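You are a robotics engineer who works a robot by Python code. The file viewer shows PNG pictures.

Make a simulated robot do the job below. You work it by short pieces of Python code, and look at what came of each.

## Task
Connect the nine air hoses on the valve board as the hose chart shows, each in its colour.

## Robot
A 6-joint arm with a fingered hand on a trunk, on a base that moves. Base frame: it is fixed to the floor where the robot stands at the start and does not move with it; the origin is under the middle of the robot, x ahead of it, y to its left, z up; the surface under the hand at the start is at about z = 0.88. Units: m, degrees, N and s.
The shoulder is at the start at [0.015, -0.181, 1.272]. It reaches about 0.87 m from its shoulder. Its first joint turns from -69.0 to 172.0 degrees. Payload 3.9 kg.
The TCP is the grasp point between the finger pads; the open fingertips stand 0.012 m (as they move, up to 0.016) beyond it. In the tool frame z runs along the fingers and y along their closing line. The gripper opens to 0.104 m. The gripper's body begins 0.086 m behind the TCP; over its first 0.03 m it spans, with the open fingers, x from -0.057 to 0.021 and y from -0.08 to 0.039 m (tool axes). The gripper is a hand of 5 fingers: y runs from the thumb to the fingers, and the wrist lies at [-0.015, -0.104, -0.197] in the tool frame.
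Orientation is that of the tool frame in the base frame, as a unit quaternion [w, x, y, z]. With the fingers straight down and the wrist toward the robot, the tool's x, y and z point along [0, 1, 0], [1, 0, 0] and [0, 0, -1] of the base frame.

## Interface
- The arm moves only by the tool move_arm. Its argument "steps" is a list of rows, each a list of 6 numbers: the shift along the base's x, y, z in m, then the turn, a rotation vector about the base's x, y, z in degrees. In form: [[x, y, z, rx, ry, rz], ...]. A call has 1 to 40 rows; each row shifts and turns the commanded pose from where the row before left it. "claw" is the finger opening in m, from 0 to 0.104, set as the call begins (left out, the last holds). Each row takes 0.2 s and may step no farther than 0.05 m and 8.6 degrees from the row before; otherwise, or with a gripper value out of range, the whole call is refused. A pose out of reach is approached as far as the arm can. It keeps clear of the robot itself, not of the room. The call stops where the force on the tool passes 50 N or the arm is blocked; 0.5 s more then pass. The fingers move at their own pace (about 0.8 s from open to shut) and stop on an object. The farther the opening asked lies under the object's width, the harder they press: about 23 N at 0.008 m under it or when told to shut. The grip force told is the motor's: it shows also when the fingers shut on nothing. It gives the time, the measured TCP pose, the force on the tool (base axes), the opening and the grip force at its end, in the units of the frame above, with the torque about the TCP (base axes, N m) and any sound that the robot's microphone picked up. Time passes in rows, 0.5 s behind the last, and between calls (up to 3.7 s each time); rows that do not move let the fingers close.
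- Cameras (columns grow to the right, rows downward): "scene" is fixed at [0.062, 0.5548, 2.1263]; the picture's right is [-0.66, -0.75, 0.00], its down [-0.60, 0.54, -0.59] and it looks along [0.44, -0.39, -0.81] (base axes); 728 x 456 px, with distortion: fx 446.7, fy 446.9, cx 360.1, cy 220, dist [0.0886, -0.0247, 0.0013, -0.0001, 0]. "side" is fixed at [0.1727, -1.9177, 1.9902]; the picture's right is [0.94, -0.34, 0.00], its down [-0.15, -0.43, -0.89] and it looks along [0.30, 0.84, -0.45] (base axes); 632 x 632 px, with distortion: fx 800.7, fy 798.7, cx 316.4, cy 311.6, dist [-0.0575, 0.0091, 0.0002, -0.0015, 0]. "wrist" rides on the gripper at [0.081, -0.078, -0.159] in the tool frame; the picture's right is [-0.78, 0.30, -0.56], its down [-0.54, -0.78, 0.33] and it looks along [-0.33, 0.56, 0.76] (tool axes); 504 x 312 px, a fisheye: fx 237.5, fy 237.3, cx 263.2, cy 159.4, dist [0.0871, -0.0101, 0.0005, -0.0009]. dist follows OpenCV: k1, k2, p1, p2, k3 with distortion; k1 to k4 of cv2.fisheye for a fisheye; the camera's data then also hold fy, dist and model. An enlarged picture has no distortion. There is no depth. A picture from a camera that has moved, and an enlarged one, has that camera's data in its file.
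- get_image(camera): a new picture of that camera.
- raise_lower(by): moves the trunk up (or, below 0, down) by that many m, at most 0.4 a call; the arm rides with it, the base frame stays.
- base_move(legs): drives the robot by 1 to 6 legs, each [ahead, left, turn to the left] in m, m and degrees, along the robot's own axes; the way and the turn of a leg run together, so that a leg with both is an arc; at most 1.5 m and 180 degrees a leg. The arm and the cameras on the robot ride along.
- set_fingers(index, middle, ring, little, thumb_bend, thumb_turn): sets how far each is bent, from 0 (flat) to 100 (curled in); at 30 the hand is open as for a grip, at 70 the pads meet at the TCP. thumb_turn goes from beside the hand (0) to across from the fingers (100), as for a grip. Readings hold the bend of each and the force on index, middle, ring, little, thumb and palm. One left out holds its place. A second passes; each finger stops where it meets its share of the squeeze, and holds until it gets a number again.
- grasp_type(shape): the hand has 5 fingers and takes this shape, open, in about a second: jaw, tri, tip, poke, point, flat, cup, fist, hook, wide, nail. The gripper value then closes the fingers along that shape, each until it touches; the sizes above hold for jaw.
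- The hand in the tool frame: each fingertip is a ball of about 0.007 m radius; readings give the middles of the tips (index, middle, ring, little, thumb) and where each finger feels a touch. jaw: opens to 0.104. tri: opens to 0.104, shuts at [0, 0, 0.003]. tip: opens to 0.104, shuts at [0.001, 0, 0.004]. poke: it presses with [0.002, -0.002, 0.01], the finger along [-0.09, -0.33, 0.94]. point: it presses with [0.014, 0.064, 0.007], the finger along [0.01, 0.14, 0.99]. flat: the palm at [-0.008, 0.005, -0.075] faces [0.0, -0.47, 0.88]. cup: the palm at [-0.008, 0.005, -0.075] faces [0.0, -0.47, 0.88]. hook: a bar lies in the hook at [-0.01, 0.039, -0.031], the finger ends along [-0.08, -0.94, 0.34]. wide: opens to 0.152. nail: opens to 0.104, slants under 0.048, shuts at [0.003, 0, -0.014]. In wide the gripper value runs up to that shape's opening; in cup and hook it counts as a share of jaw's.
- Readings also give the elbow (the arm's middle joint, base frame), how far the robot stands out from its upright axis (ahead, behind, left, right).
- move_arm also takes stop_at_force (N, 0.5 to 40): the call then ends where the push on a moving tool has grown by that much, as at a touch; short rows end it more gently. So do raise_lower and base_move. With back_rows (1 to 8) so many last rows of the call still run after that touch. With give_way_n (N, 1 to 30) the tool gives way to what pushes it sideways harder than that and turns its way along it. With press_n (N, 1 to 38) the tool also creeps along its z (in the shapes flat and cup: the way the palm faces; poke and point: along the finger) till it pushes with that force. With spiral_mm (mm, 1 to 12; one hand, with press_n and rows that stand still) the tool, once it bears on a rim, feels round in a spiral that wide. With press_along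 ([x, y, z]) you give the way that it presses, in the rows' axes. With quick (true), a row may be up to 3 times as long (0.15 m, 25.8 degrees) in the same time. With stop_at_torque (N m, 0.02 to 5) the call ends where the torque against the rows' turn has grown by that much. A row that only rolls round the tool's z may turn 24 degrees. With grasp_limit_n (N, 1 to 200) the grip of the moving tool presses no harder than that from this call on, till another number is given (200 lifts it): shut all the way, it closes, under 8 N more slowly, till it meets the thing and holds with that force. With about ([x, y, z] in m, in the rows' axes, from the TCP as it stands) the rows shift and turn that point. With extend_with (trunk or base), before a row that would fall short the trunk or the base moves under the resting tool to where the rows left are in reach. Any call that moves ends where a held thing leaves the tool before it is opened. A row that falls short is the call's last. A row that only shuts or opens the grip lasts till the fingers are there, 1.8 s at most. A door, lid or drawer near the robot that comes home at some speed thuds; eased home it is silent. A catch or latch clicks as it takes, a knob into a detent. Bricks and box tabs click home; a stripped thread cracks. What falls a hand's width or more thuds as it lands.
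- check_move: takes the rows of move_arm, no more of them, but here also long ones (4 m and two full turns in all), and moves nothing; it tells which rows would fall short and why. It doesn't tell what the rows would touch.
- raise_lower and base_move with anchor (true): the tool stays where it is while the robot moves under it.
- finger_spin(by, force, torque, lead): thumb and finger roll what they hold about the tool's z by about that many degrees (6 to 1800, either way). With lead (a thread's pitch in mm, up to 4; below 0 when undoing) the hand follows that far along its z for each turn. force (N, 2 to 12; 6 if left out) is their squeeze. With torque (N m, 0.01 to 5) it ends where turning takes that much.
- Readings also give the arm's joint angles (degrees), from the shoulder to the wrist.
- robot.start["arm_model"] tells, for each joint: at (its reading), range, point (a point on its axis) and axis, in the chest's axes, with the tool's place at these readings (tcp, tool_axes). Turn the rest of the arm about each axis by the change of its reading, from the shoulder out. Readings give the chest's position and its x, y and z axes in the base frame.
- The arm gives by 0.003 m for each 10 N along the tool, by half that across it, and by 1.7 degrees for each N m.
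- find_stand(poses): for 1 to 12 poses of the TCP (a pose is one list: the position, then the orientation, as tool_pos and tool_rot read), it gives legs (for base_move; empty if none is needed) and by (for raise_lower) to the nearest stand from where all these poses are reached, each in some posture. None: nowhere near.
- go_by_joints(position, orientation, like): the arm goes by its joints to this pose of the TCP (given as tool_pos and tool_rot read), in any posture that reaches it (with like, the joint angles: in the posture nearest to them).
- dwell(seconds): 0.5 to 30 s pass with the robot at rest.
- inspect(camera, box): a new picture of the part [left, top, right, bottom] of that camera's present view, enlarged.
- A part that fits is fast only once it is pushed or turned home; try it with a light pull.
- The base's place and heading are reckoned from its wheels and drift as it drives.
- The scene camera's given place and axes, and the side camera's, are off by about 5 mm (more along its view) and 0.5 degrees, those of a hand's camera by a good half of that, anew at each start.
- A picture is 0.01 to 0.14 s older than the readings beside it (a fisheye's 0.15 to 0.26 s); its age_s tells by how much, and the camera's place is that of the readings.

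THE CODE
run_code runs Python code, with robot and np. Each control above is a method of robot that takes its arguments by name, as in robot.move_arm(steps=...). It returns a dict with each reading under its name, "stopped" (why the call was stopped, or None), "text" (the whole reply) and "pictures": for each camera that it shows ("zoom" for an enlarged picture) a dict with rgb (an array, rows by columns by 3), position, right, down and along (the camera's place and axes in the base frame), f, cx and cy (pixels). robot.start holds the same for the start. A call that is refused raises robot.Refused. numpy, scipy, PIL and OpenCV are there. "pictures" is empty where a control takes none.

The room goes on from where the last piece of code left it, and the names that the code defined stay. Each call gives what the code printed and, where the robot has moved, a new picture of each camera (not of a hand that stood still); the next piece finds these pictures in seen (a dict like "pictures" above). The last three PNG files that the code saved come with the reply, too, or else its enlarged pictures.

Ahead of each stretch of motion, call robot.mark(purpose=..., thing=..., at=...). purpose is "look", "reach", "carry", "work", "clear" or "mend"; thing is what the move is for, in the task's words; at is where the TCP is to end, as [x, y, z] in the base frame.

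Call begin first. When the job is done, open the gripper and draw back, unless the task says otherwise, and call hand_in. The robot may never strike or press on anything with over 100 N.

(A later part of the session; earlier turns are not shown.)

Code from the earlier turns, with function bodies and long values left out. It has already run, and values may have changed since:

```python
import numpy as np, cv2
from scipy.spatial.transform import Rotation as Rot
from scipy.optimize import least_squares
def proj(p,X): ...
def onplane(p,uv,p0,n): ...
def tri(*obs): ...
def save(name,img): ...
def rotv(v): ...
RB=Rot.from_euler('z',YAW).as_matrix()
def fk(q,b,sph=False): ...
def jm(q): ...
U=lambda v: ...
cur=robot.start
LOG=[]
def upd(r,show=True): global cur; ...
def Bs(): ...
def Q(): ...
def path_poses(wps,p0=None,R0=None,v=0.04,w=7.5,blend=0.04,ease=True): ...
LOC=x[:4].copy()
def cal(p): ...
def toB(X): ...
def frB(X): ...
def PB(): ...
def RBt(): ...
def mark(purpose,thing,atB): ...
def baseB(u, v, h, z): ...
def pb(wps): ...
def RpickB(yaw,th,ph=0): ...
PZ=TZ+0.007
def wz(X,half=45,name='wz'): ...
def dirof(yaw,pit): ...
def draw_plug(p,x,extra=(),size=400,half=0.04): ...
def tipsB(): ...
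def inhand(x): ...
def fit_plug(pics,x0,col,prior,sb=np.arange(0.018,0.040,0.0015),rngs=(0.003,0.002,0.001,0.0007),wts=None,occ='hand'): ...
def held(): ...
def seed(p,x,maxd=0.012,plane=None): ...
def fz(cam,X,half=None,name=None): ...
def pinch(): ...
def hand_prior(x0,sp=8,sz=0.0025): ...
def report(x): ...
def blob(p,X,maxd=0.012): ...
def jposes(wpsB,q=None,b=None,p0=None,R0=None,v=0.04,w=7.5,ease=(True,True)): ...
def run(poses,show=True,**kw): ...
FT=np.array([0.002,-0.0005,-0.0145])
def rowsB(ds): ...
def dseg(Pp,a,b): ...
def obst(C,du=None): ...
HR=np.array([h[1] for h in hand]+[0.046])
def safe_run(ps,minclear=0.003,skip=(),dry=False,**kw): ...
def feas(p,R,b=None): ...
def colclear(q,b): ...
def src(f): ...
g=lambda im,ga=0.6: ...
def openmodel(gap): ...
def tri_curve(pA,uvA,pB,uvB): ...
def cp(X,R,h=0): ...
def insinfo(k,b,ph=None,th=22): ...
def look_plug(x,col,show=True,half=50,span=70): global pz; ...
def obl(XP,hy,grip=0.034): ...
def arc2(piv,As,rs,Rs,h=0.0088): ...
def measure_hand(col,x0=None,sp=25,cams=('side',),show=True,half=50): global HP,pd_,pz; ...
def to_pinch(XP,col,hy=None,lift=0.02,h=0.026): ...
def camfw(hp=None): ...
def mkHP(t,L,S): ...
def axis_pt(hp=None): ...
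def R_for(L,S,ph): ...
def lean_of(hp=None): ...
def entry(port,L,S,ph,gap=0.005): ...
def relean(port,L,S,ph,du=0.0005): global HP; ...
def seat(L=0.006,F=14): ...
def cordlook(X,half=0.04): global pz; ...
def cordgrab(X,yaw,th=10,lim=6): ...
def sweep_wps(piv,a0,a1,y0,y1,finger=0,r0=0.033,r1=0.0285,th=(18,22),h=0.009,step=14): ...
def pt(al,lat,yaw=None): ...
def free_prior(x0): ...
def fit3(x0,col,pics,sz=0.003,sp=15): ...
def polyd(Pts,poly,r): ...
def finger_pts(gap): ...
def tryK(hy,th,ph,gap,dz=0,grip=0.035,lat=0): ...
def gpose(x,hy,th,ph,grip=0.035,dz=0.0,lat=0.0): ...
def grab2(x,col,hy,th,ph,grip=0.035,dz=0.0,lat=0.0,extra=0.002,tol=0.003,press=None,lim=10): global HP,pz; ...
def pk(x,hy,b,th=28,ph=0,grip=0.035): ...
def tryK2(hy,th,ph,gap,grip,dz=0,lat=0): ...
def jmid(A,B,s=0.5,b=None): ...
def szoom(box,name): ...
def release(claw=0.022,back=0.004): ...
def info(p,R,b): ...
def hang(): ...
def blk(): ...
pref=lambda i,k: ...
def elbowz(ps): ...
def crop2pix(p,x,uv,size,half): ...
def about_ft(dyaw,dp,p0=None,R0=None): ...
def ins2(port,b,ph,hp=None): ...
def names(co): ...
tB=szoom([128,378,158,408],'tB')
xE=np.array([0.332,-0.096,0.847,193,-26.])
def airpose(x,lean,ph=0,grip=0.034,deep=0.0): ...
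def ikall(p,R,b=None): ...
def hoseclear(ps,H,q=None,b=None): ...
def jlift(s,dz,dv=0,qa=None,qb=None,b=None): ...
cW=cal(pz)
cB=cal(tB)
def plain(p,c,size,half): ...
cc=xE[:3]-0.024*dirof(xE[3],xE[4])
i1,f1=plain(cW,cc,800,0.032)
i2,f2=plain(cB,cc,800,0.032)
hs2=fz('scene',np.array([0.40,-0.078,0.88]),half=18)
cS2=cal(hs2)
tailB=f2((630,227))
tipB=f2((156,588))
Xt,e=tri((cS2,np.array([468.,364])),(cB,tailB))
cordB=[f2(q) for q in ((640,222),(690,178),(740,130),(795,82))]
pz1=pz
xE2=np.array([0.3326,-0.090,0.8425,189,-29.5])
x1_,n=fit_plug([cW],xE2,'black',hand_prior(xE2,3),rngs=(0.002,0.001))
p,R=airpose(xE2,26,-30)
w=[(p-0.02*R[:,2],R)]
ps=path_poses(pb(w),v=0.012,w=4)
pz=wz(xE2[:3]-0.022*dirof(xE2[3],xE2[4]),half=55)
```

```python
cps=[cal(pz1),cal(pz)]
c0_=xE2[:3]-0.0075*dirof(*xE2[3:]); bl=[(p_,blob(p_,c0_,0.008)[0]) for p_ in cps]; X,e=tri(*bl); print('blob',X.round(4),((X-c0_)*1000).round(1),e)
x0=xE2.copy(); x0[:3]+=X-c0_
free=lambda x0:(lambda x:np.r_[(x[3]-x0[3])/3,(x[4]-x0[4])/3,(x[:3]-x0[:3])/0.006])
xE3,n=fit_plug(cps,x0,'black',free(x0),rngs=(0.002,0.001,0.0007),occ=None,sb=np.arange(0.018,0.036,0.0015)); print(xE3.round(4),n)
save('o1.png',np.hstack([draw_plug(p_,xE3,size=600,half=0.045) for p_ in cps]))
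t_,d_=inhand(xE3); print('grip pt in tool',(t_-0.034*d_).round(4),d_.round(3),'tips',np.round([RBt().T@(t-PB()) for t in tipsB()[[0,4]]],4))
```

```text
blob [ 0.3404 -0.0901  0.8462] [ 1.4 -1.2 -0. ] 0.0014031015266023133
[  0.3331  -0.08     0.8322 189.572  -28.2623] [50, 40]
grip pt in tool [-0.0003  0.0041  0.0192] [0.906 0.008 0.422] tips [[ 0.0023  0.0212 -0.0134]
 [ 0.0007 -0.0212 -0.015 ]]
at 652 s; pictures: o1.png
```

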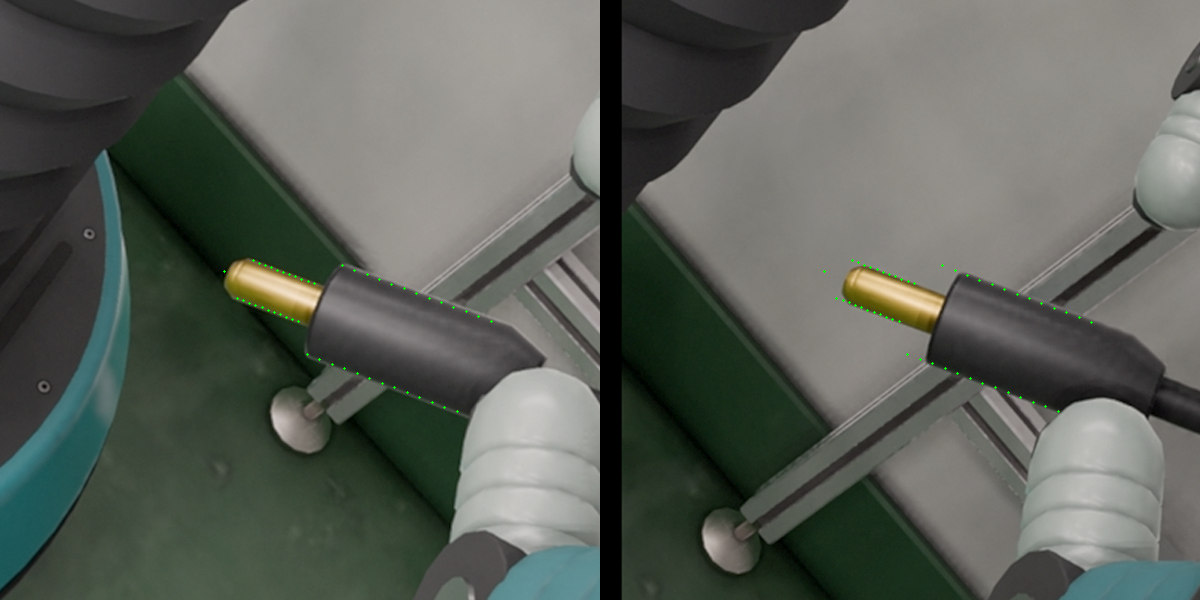

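```python
pz2=pz; upd(robot.dwell(seconds=0.5))
pz=wz(xE2[:3]-0.022*dirof(xE2[3],xE2[4]),half=55)
save('o1.png',np.hstack([draw_plug(cal(p_),xE2,size=600,half=0.045) for p_ in (pz1,pz2,pz)]))
tB2=szoom([128,378,158,408],'tB2'); save('b.png',np.hstack([g(tB['rgb'],0.7),g(tB2['rgb'],0.7)]))
```

```text
t 652.7 p [0.3519, -0.1183, 0.8618] F [-0.8, 0.2, 0.7] T [-0.01, -0.03, 0.0] gap 0.0276 grip 0.0 q [-24.0, 63.3, 0.0, 80.0, 126.8, -89.2, -128.5] | stop: None ['mean force: [0.28, 0.06, -0.08]']
at 653 s; pictures: scene, wrist, side, o1.png, b.png
```

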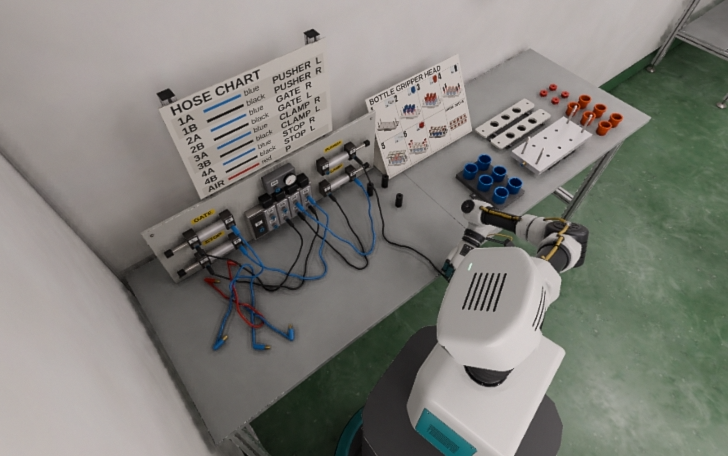

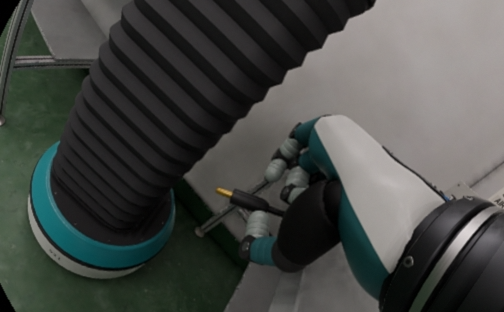

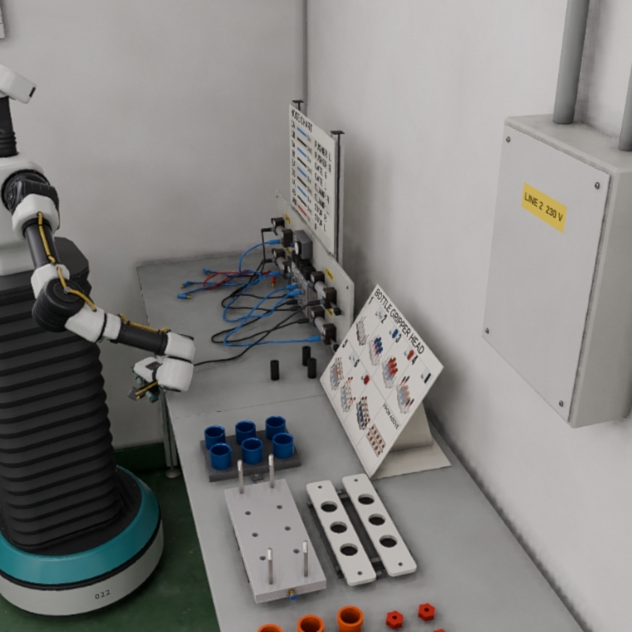

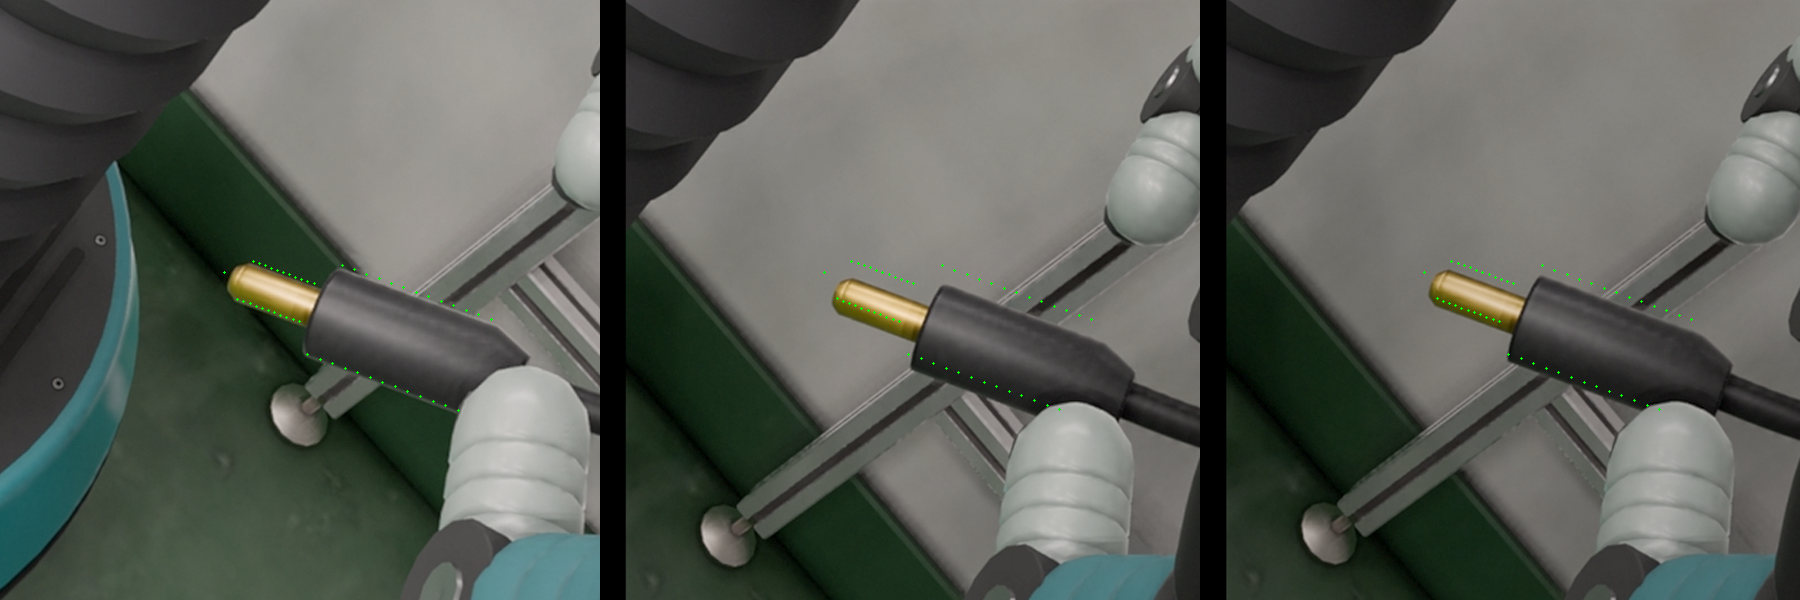

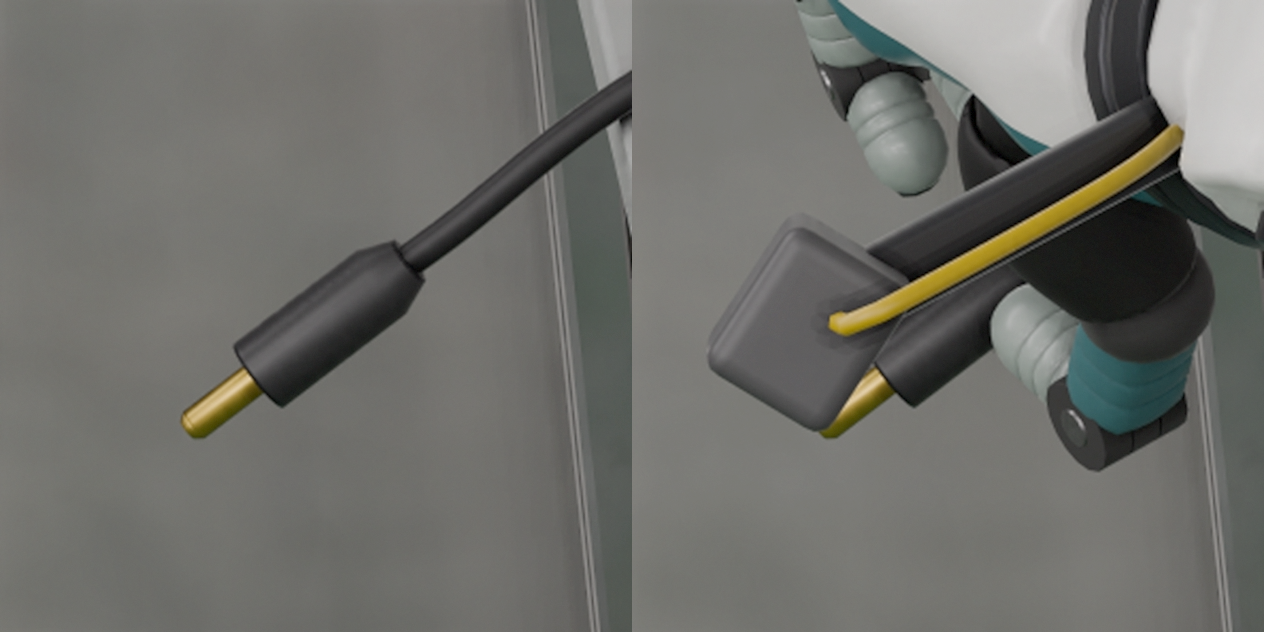

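```python
cW=cal(pz); x0=np.array([0.3326,-0.0866,0.8404,188.5,-30.0])
c0_=x0[:3]-0.0075*dirof(*x0[3:]); uvb=blob(cW,c0_,0.008)[0]; rr=U(c0_-cW['position']); X=onplane(cW,uvb,c0_,rr); print(((X-c0_)*1000).round(1)); x0[:3]+=X-c0_
pr=lambda x:np.r_[(x[3]-x0[3])/2,(x[4]-x0[4])/3,(x[:3]-x0[:3])@rr/0.0002,(x[:3]-x0[:3])@dirof(*x0[3:])/0.0003]
xE3,n=fit_plug([cW],x0,'black',pr,rngs=(0.0015,0.001),occ=None,sb=np.arange(0.018,0.036,0.0015)); print(xE3.round(4),n)
p,R=airpose(xE3,28,-29,grip=0.034,deep=0.0015); print(ikall(p,R))
H=openmodel(0.027); print('table',(obst(frB(H@R.T+p))['table']-HR).min().round(4), 'cord',[round(1000*(dseg(H@R.T+p,np.array([0.372,-0.081,0.864]),np.array([0.418,-0.073,0.887]))-HR-0.0025)[i]) for i in range(19,28)])
save('o1.png',draw_plug(cW,xE3,size=600,half=0.045))
```

```text
[ 1.7 -0.6 -0.7]
[  0.3344  -0.0869   0.8399 189.5178 -28.0437] [50]
[([-18, 57, 0, 77, 118, -94, -125], 21, 206)]
table -0.0046 cord [33, 19, -2, 25, 15, -4, 19, 8, -7]
at 653 s; pictures: o1.png
```

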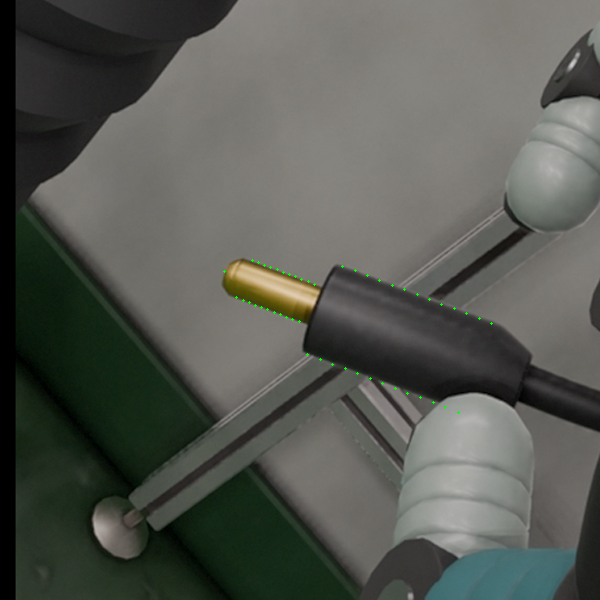

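```python
p,R=airpose(xE3,24.5,-29,grip=0.034,deep=0.0015); print(ikall(p,R))
print('table',(obst(frB(H@R.T+p))['table']-HR).min().round(4))
a=path_poses(pb([(p-0.008*R[:,2],R),(p,R)]),v=0.008,w=3,ease=False); run(a+[a[-1]],stop_at_force=2.5,claw=0.024)
print(((PB()-p)*1000).round(1))
pz=wz(xE3[:3]-0.022*dirof(xE3[3],xE3[4]),half=45); save('o1.png',draw_plug(cal(pz),xE3,[tipsB()[0],tipsB()[4]],size=600,half=0.045))
```

```text
[([-20, 58, 0, 77, 122, -90, -129], 25, 211)]
table -0.002
t 654.1 p [0.3525, -0.1061, 0.8404] F [0.4, -0.4, 1.7] T [0.02, -0.07, 0.0] gap 0.0234 grip 0.1 q [-21.2, 58.2, 0.0, 78.7, 121.8, -89.7, -127.1] | stop: None ["joints allow a turn about the tool's z of: [60.0, -70.0]"]
[ 0.3 -0.8  0.3]
at 654 s; pictures: scene, wrist, side, o1.png
```

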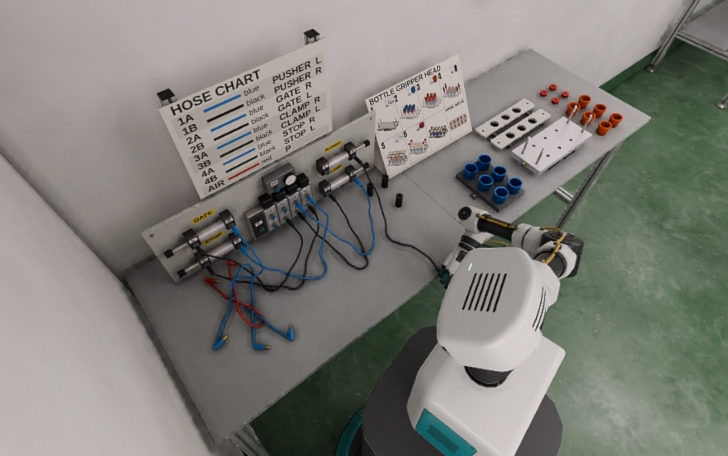

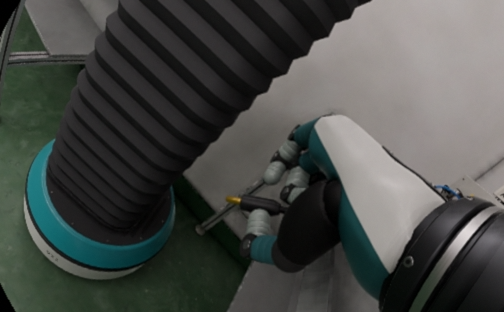

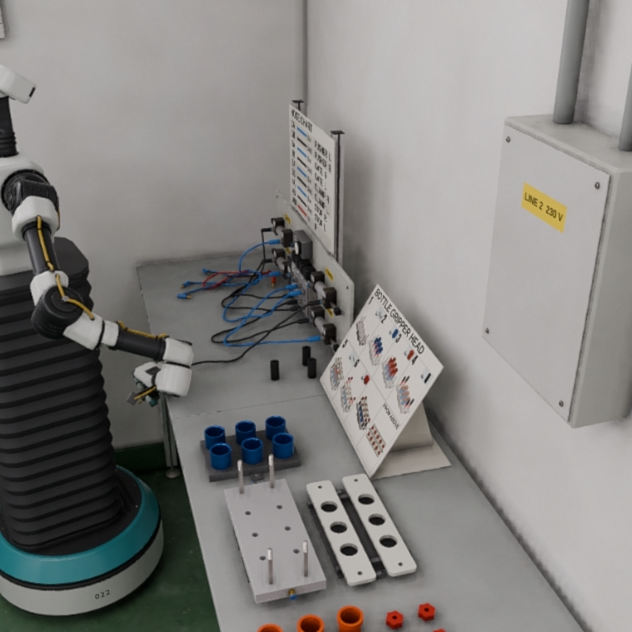

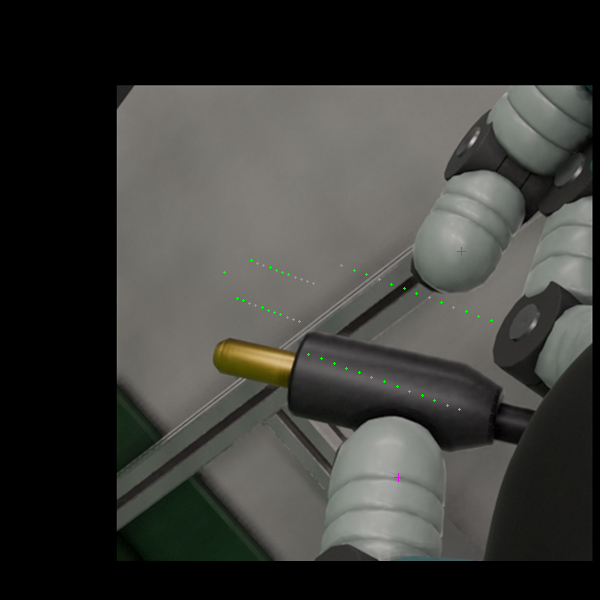

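```python
hs3=fz('scene',np.array([0.40,-0.078,0.88]),half=18); save('a.png',g(hs3['rgb'],0.7))
tB3=szoom([124,374,174,424],'tB3'); save('b.png',g(tB3['rgb'],0.7))
print(tipsB().round(4)); print(cur.get('finger forces'))
cps=[cal(pz),cal(tB3)]
```

```text
[[ 0.3568 -0.0651  0.8617]
 [ 0.3773 -0.0955  0.8833]
 [ 0.3946 -0.0955  0.8916]
 [ 0.4058 -0.0955  0.8981]
 [ 0.3717 -0.0986  0.847 ]]
[0.0, 0.0, 0.1, 0.0, 0.0, 0.0]
at 654 s; pictures: a.png, b.png
```

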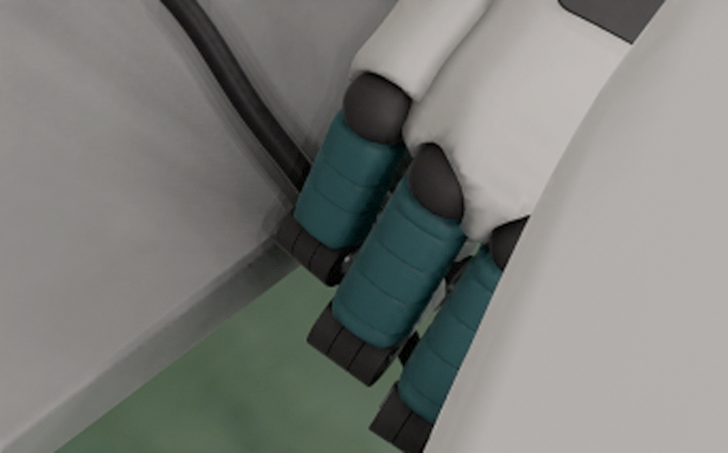

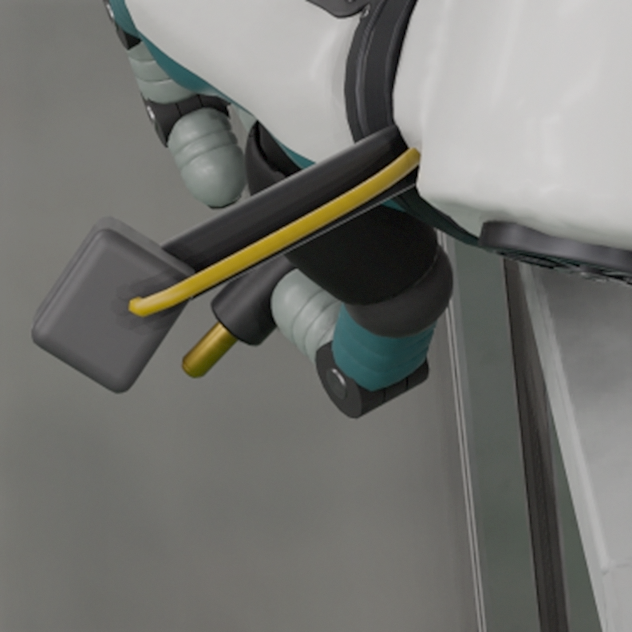

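```python
cW=cal(pz); nrm=dirof(189.5+90,0)
c0_=xE3[:3]-0.0075*dirof(*xE3[3:])+[0.005,0,-0.01]; uvb=blob(cW,c0_,0.012)[0]; X=onplane(cW,uvb,xE3[:3],nrm)
x0=np.r_[X+0.0075*dirof(189.5,-40),189.5,-40]
pr=lambda x:np.r_[(x[3]-x0[3])/0.5,(x[4]-x0[4])/8,(x[:3]-xE3[:3])@nrm/0.0002,(x[:3]-x0[:3])@dirof(*x0[3:])/0.0003]
xE4,n=fit_plug([cW],x0,'black',pr,rngs=(0.002,0.0015,0.001),occ=None,sb=np.arange(0.018,0.032,0.0015)); print(xE4.round(4),n)
t_,d_=inhand(xE4); G=t_-0.034*d_; print('grip pt in tool',G.round(4),'rel FT',((G-FT)*1000).round(1),'lean',np.degrees(np.arctan2(d_[2],d_[0])).round(1),'skew',np.degrees(np.arcsin(d_[1])).round(1))
save('o1.png',np.hstack([draw_plug(p_,xE4,size=600,half=0.045) for p_ in (cW,cal(tB3))]))
```

```text
[  0.3424  -0.0855   0.8274 189.5599 -36.143 ] [41]
grip pt in tool [-0.0025 -0.0047 -0.0077] rel FT [-4.5 -4.2  6.8] lean 31.7 skew -4.2
at 654 s; pictures: o1.png
```

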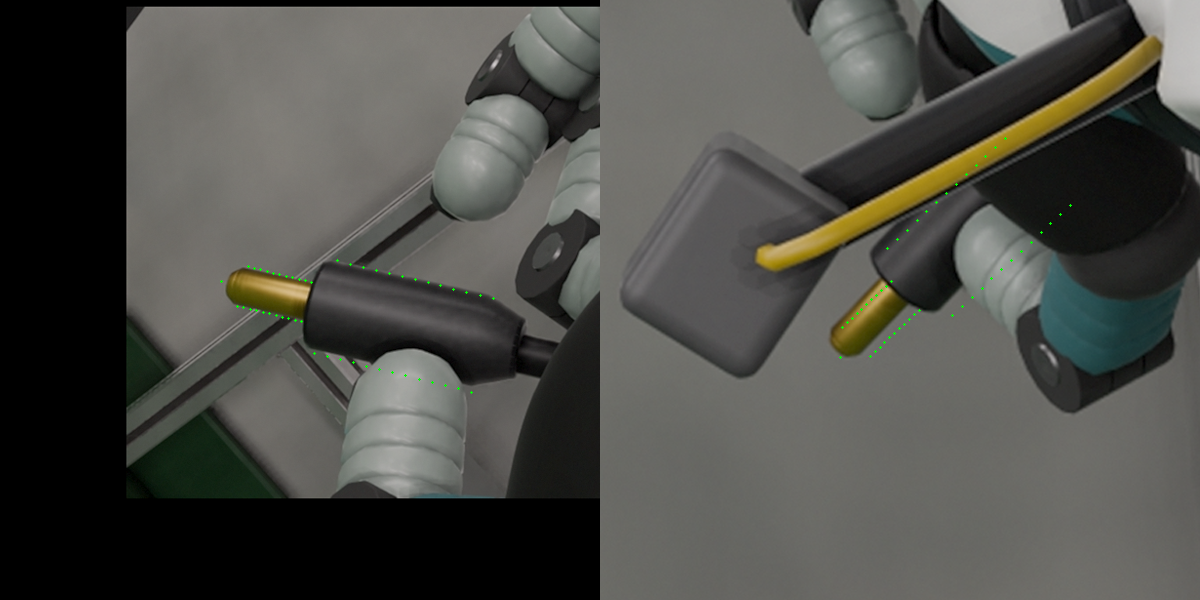

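```python
def airpose2(x,lean,ph,sk,grip=0.034,deep=0.0):
    p,R=airpose(x,lean,ph,grip,0); d=dirof(x[3],x[4]); dn=U(np.cross(d,R[:,1])); dn*=np.sign(dn@R[:,2])
    R=rotv(-dn*np.radians(sk))@R; G=x[:3]-grip*d; return G-R@FT+deep*R[:,2],R
CORD=np.array([xE3[:3]-0.047*dirof(xE3[3],xE3[4]),[0.3835,-0.0803,0.870],[0.3995,-0.0773,0.8787],[0.42,-0.0733,0.8868],[0.446,-0.0678,0.895]])
tipsT=np.array([RBt().T@(t-PB()) for t in tipsB()]); print(tipsT.round(4))
H2=np.vstack([openmodel(0.024)[19:28],tipsT[1:4]])
for lean,ph,sk in ((24.5,-29,0),(24,-29,14),(24,-29,20),(22,-29,16),(24,-22,16)):
    p,R=airpose2(xE3,lean,ph,sk,deep=0.001); C=H2@R.T+p
    print(lean,ph,sk,(R.T@dirof(xE3[3],xE3[4])).round(2),[int(round(1000*v)) for v in np.min([dseg(C,CORD[i],CORD[i+1]) for i in range(4)],0)-0.0125],'table',(obst(frB(C))['table']-0.01).min().round(4),ikall(p,R))
```

```text
[[ 0.0021  0.0192 -0.0127]
 [-0.0083 -0.0041 -0.0467]
 [-0.0252 -0.0068 -0.0553]
 [-0.0363 -0.0081 -0.0619]
 [ 0.0018 -0.0202 -0.0152]]
24.5 -29 0 [ 0.91 -0.    0.41] [34, 20, 0, 26, 15, -4, 23, 10, -5, 8, 10, 13] table -0.0022 [([-20, 58, 0, 77, 122, -90, -129], 25, 212)]
24 -29 14 [0.89 0.24 0.39] [38, 24, 4, 35, 24, 4, 34, 21, 4, 8, 10, 13] table 0.0055 [([-24, 61, 0, 86, 116, -87, -134], 28, 221)]
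24 -29 20 [0.86 0.34 0.38] [40, 26, 5, 38, 26, 7, 39, 26, 9, 9, 11, 14] table 0.0089 [([-25, 62, 0, 90, 113, -85, -136], 30, 226)]
22 -29 16 [0.89 0.28 0.36] [40, 25, 4, 36, 25, 5, 36, 23, 6, 9, 11, 15] table 0.008 [([-25, 62, 0, 87, 117, -84, -137], 31, 226)]
24 -22 16 [0.88 0.28 0.39] [39, 25, 4, 36, 25, 6, 36, 23, 6, 8, 10, 13] table 0.0056 [([-30, 66, 0, 94, 115, -75, -129], 36, 241)]
at 654 s; pictures: none, as the robot has not moved
```

```python
p,R=airpose2(xE3,24,-29,17,deep=0.001)
a=path_poses(pb([(p,R)]),v=0.008,w=6,ease=False); run(a+[a[-1]]*2,stop_at_force=3)
print(((PB()-p)*1000).round(1))
pz=wz(xE3[:3]-0.022*dirof(xE3[3],xE3[4]),half=45); save('o1.png',draw_plug(cal(pz),xE3,[tipsB()[0],tipsB()[4]],size=600,half=0.045))
```

```text
t 655.4 p [0.352, -0.1046, 0.8399] F [0.0, 0.4, 0.4] T [0.01, 0.01, -0.01] gap 0.0234 grip 0.1 q [-25.1, 61.2, 0.0, 89.6, 113.4, -85.0, -133.1] | stop: None ['mean force: [0.17, 0.03, -0.17]', "joints allow a turn about the tool's z of: [60.0, -60.0]"]
[-1.   2.  -0.1]
at 656 s; pictures: scene, wrist, side, o1.png
```

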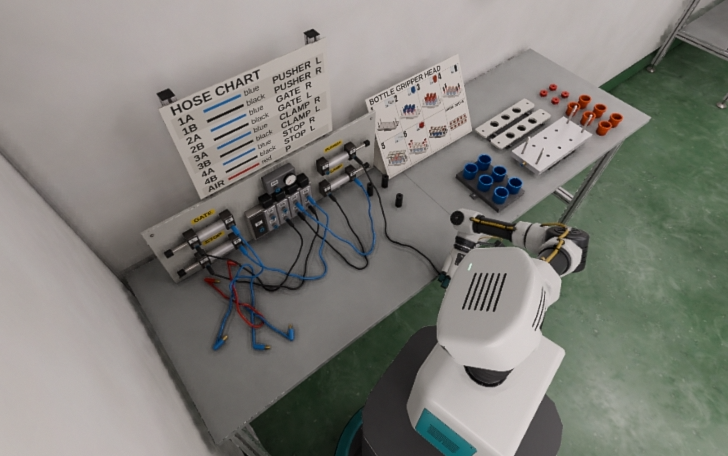

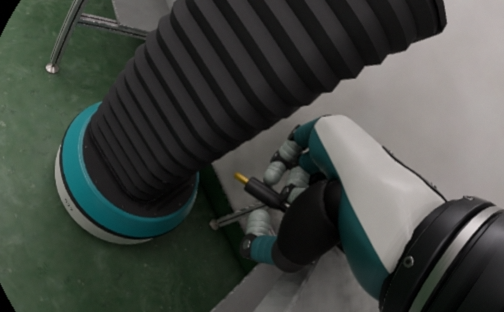

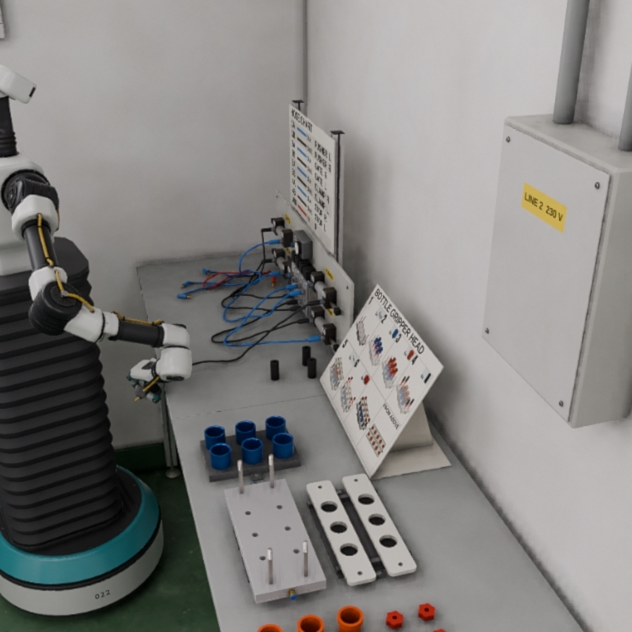

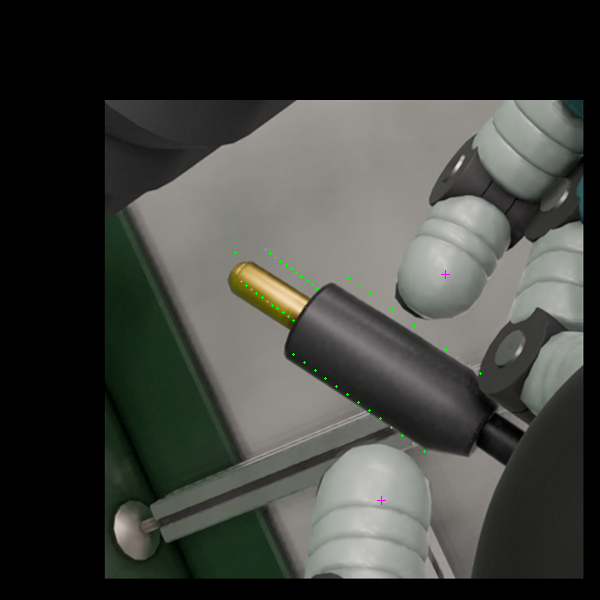

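```python
dz_=RBt()[:,2]*0.001
upd(robot.move_arm(steps=rowsB([dz_]+[[0,0,0]]*6),claw=0.0,grasp_limit_n=10))
print(cur['finger forces'])
pz=wz(xE3[:3]-0.022*dirof(xE3[3],xE3[4]),half=45); cW=cal(pz)
HP=mkHP([0.032,-0.001,-0.0005],24,3); x0,ok=seed(cW,held()); xh,n=fit_plug([cW],x0,'black',hand_prior(x0,4,sz=0.005),rngs=(0.003,0.002,0.001)); report(xh); HP=inhand(xh)
save('o1.png',draw_plug(cW,xh,[tipsB()[0],tipsB()[4]],size=600,half=0.045))
```

```text
t 658.2 p [0.3518, -0.1041, 0.8394] F [0.3, -0.4, 0.3] T [0.01, 0.02, 0.0] gap 0.0073 grip 4.5 q [-25.0, 61.1, 0.0, 89.5, 113.3, -85.1, -133.0] | stop: None ['mean force: [0.07, -0.03, -0.06]', 'touch: [[0.0028, 0.0049, -0.0081], -, -, -, [0.0007, -0.009, -0.0103]]', "joints allow a turn about the tool's z of: [60.0, -60.0]"]
[3.9, 0.0, 0.0, 0.1, 4.2, 0.0]
in hand: tip [ 0.0297 -0.0018  0.0073] lean 25.3 skew -0.1 grip@32.3 mm, axis beyond contacts 3.0 mm, lateral 0.2
at 658 s; pictures: scene, wrist, side, o1.png
```

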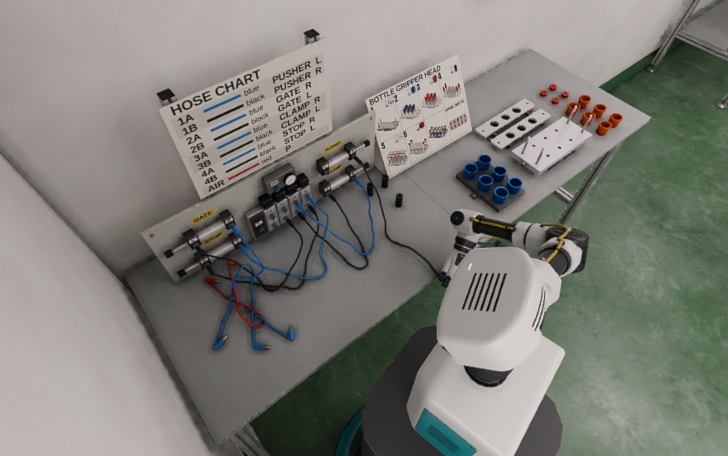

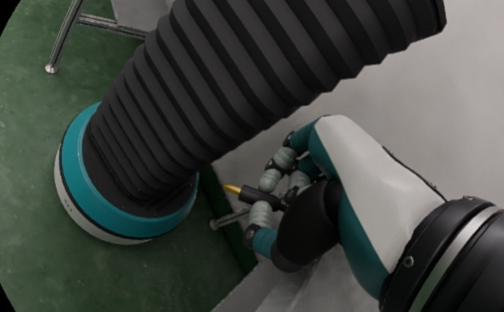

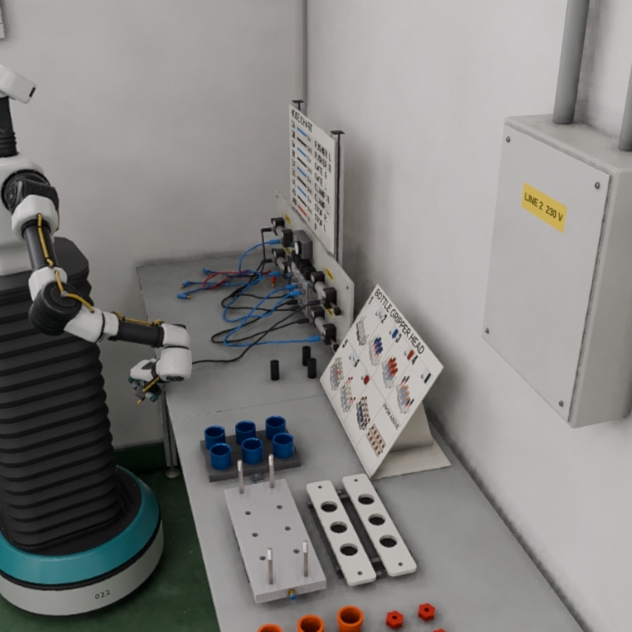

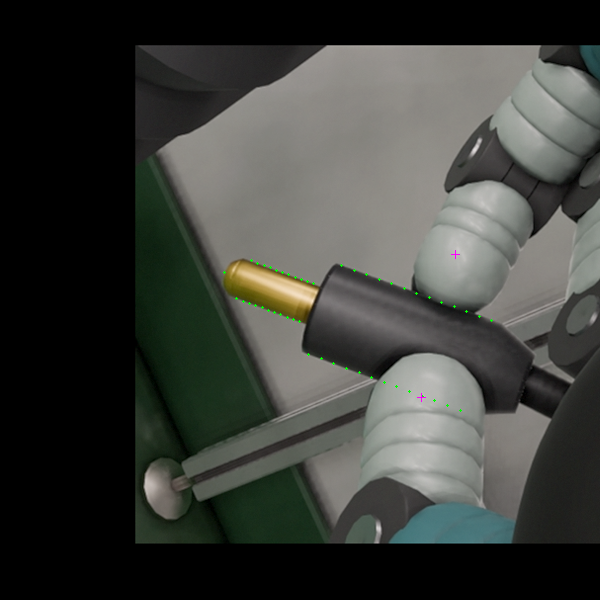

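```python
tipsT=np.array([RBt().T@(t-PB()) for t in tipsB()]); print(tipsT[[0,4]].round(4), pinch())
t_,d_=HP; c_=tipsT[[0,4]].mean(0); r_=t_-c_; r_=r_-d_*(r_@d_); print((r_*1000).round(1))
print(len(LOG),type(LOG[-1]))
```

```text
[[ 0.0044  0.0105 -0.0129]
 [ 0.0035 -0.0136 -0.0156]] [ 0.0018 -0.002  -0.0092]
[-3.6 -0.3  7.7]
256 <class 'dict'>
at 658 s; pictures: none, as the robot has not moved
```

```python
for G,hy in (((0.50,0.15),110),((0.53,0.17),98),((0.53,0.20),90),((0.54,0.17),85),((0.52,0.20),100),((0.54,0.20),75)):
    R=RpickB(hy,28,0); p=np.array([G[0],G[1],PZ])-R@FT
    print(G,hy)
    for h in (14,22,30,38):
        b=baseB(0.098,0.264,h,1.346); print('    ',h,ikall(p,R,b))
print(toB(np.array([Bs()[0],Bs()[1],0])).round(3),Bs()[2]+LOC[2])
```

```text
(0.5, 0.15) 110
     14 [([-16, 23, 0, 118, 45, -59, 9], 26, 69)]
     22 [([-28, 35, 0, 121, 44, -44, 23], 23, 105)]
     30 [([-42, 47, 0, 121, 32, -26, 45], 23, 113)]
     38 [([-61, 76, 0, 104, -91, -13, -164], 5, 184)]
(0.53, 0.17) 98
     14 [([-12, 12, 0, 116, 29, -60, 18], 28, 21)]
     22 [([-21, 23, 0, 119, 28, -49, 32], 25, 70)]
     30 [([-33, 34, 0, 120, 20, -37, 52], 24, 90)]
     38 [([-47, 45, 0, 117, -3, -24, 88], 19, 122)]
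(0.53, 0.2) 90
     14 [([-12, 0, 0, 116, 15, -60, 21], 23, -45)]
     22 [([-19, 10, 0, 119, 14, -54, 35], 25, 10)]
     30 [([-28, 20, 0, 121, 9, -46, 53], 23, 51)]
     38 [([-39, 30, 0, 121, -2, -37, 77], 23, 67)]
(0.54, 0.17) 85
     14 [([-12, 5, 0, 115, 14, -57, 29], 28, -17)]
     22 [([-21, 15, 0, 118, 12, -50, 44], 26, 35)]
     30 [([-31, 25, 0, 119, 5, -42, 64], 25, 68)]
     38 [([-43, 36, 0, 118, -10, -34, 94], 23, 93)]
(0.52, 0.2) 100
     14 [([-11, 5, 0, 116, 25, -63, 13], 28, -15)]
     22 [([-19, 16, 0, 120, 25, -54, 27], 24, 38)]
     30 [([-30, 26, 0, 122, 21, -43, 44], 22, 69)]
     38 [([-42, 36, 0, 121, 7, -31, 69], 23, 84)]
(0.54, 0.2) 75
     14 [([-12, -8, 0, 114, -3, -56, 34], 15, -93)]
     22 [([-18, 1, 0, 117, -4, -53, 48], 24, -43)]
     30 [([-25, 10, 0, 119, -8, -50, 65], 25, 11)]
     38 [([-35, 20, 0, 120, -14, -46, 86], 24, 41)]
[0.1   0.264 0.002] 13.811606514579504
at 658 s; pictures: none, as the robot has not moved
```

```python
def ftp(G,hy,th,ph=0):
    R=RpickB(hy,th,ph); return np.array(G)-R@FT,R
def hang_(R=None):
    R=RBt() if R is None else R; best=least_squares(lambda a:Rot.from_matrix(RpickB(*a)@R.T).as_rotvec(),[np.degrees(np.arctan2(R[1,0],R[0,0])),20,0]); return best.x.round(1)
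print(hang_(), (PB()+RBt()@FT).round(3), Q().round(0))
w=[ftp((0.365,-0.075,0.905),195,4,-22),ftp((0.385,-0.015,0.93),165,16,-14),ftp((0.45,0.10,0.93),125,24,-3),ftp((0.525,0.172,0.915),95,25,0)]
for p,R in w: print(ikall(p,R))
ps=jposes(w,v=0.035,w=7); safe_run(ps,dry=True)
```

```text
[-140.7  -12.7  -15.7] [ 0.363 -0.079  0.854] [ -25.   61.    0.   90.  113.  -85. -133.]
[([-32, 73, 0, 90, 134, -78, -117], 30, 263)]
[]
[([-32, 53, 0, 128, 63, -40, 5], 16, 124)]
[([-12, 8, 0, 122, 20, -66, 21], 22, -1)]
Traceback (most recent call last):
  File "code408", line 8, in <module>
    ps=jposes(w,v=0.035,w=7); safe_run(ps,dry=True)
  File "code57", line 14, in jposes
    Rl=Rl if R is None else R; qs.append(keyq(Rl,p,b,qs[-1]))
                                         ~~~~^^^^^^^^^^^^^^^
  File "code57", line 7, in keyq
    if not ok: raise RuntimeError('no IK at %s'%toB(p))
               ^^^^^^^^^^^^^^^^^^^^^^^^^^^^^^^^^^^^^^^^
RuntimeError: no IK at [ 0.384  -0.0106  0.9161]
at 658 s; pictures: none, as the robot has not moved
```

```python
qa_=feas(*ftp((0.365,-0.072,0.90),208,-6,-20)); qb_=feas(*ftp((0.46,0.115,0.93),120,22,-3)); print(qa_.round(0),qb_.round(0))
for s in np.linspace(0,1,7):
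    q=qa_*(1-s)+qb_*s; R_,p_=fk(q,Bs()); Rb=RB.T@R_; print(round(s,2),(toB(p_)+Rb@FT).round(3),hang_(Rb),round(colclear(q,Bs())*1000),round(jm(q)))
```

```text
[ -32.   73.    0.   92.  131.  -77. -127.] [-28.  42.   0. 129.  51. -49.  10.]
0.0 [ 0.365 -0.072  0.9  ] [-152.   -6.  -20.] 264 33
0.17 [ 0.355 -0.056  0.875] [-164.     7.3  -13.1] 248 35
0.33 [ 0.357 -0.032  0.859] [-176.1   14.7   -4.8] 231 35
0.5 [ 0.372 -0.001  0.854] [170.1  17.2   1.9] 201 33
0.67 [0.396 0.036 0.862] [154.3  17.    4.7] 164 27
0.83 [0.427 0.077 0.887] [137.2  17.6   2.6] 130 21
1.0 [0.46  0.115 0.93 ] [120.  22.  -3.] 101 15
at 658 s; pictures: none, as the robot has not moved
```

```python
for G,hy in (((0.372,-0.03,0.912),185),((0.39,0.02,0.92),165),((0.42,0.075,0.925),142)):
    print(G,hy)
    for th in (0,10,20):
        print('   ',th,[(ph,[(a[0],a[1]) for a in ikall(*ftp(G,hy,th,ph))]) for ph in (-20,-10,0)])
```

```text
(0.372, -0.03, 0.912) 185
    0 [(-20, []), (-10, []), (0, [])]
    10 [(-20, [([-34, 75, 0, 99, 136, -66, -104], 28)]), (-10, [([-42, 86, 0, 107, 135, -51, -99], 24)]), (0, [])]
    20 [(-20, [([-22, 65, 0, 95, 123, -84, -89], 31)]), (-10, [([-27, 70, 0, 103, 117, -75, -81], 39)]), (0, [([-30, 73, 0, 111, 108, -69, -70], 33)])]
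(0.39, 0.02, 0.92) 165
    0 [(-20, []), (-10, []), (0, [])]
    10 [(-20, []), (-10, []), (0, [])]
    20 [(-20, [([-34, 73, 0, 104, 138, -55, -85], 26)]), (-10, [([-36, 79, 0, 112, 127, -47, -72], 30)]), (0, [([-36, 79, 0, 118, 109, -46, -52], 26)])]
(0.42, 0.075, 0.925) 142
    0 [(-20, [([-48, 81, 0, 115, -153, -8, -153], 11), ([-53, 60, 0, 129, 42, -7, -8], 13)]), (-10, [([-49, 59, 0, 132, 37, -23, -1], 12)]), (0, [([-40, 52, 0, 135, 40, -46, -5], 9)])]
    10 [(-20, []), (-10, [([-49, 71, 0, 130, 61, -16, -8], 14)]), (0, [([-39, 62, 0, 132, 57, -39, -5], 12)])]
    20 [(-20, [([-40, 75, 0, 116, 142, -23, -76], 22)]), (-10, [([-41, 75, 0, 124, 102, -22, -35], 20)]), (0, [([-35, 66, 0, 127, 79, -40, -13], 17)])]
at 658 s; pictures: none, as the robot has not moved
```

```python
w=[ftp((0.366,-0.066,0.895),207,6,-14),ftp((0.39,0.012,0.92),169,22,-3),ftp((0.435,0.088,0.925),137,24,0),ftp((0.525,0.172,0.912),95,25,0)]
ps=jposes(w,v=0.035,w=7); mark('carry','free black plug onto the table, toward port 1B',w[-1][0])
ok=safe_run(ps)
print(cur['finger forces'])
```

```text
sim 21 rows ok True margin 19 maxstep 11 q [-13.   8.   0. 121.  20. -65.  21.] {'table': (0.008, 0, 13)}
    (0.37,-0.06,0.88) (0.37,-0.04,0.89) (0.39,0.01,0.90) (0.40,0.06,0.91) (0.44,0.09,0.91) (0.49,0.13,0.90) (0.53,0.18,0.90)
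t 663.0 p [0.5342, 0.1296, 0.8961] F [0.0, -0.8, -0.4] T [-0.03, 0.03, -0.04] gap 0.0042 grip 5.0 q [-11.8, 6.5, 0.0, 120.1, 19.2, -66.6, 20.3] | stop: None ['touch: [[0.0033, 0.0037, -0.0068], -, -, -, [0.0028, -0.0086, -0.009]]', "joints allow a turn about the tool's z of: [10.0, -130.0]"]
[5.7, 0.0, 0.1, 0.0, 5.8, 0.0]
at 663 s; pictures: scene, wrist, side
```

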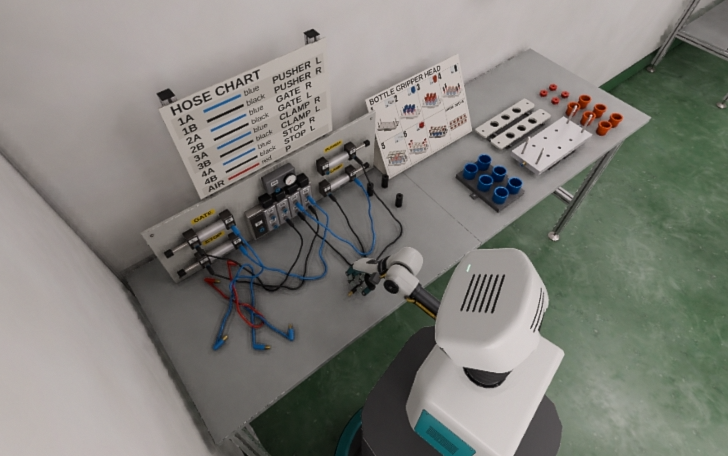

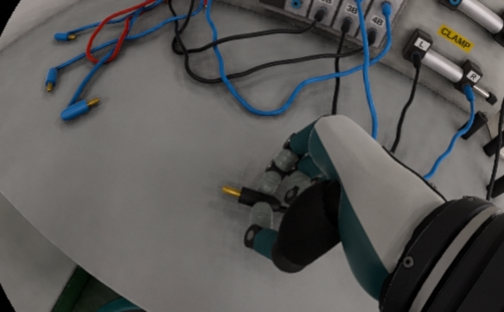

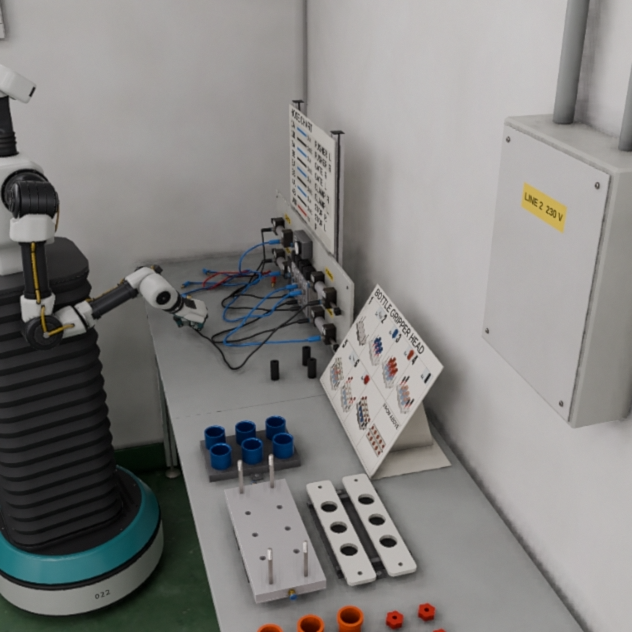

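```python
p,R=ftp((0.525,0.172,0.892),95,28,0)
run(path_poses(pb([(p,R)]),v=0.007,w=4,ease=False),stop_at_force=2)
upd(robot.move_arm(steps=[[0]*6]*2,claw=0.023))
x0=np.array([0.522,0.206,PZ,95,0]); XP=look_plug(x0,'black'); print(tipsB()[[0,4]].round(4))
```

```text
t 664.6 p [0.5317, 0.1314, 0.8793] F [0.2, 0.1, 0.6] T [-0.01, 0.02, -0.03] gap 0.0049 grip 5.2 q [-13.3, 7.7, 0.0, 117.2, 22.7, -61.2, 19.8] | stop: stopped in row 3: the force on the tool changed by as much as was asked; the commanded pose now lies on the row's line, as far along as the tool got ['touch: [[0.0036, 0.0042, -0.0081], -, -, -, [0.0042, -0.0093, -0.0092]]', "joints allow a turn about the tool's z of: [10.0, -130.0]", "stopped in row 3: the force on the tool changed by as much as was asked; the commanded pose now lies on the row's line, as far along as the tool got"]
t 666.5 p [0.5318, 0.1317, 0.8793] F [0.1, -0.2, 0.8] T [-0.02, -0.01, -0.06] gap 0.0225 grip 0.0 q [-13.3, 7.7, 0.0, 117.2, 22.7, -61.1, 19.7] | stop: None ['mean force: [-0.01, 0.1, 0.46]', "joints allow a turn about the tool's z of: [10.0, -130.0]"]
plug [  0.5122   0.1993   0.889  121.9377  -0.0043] [47] moved [-9.8 -6.7 -0. ] 26.9 True
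[[0.5437 0.1745 0.8941]
 [0.5054 0.171  0.8951]]
at 667 s; pictures: scene, wrist, side, o1.png
```

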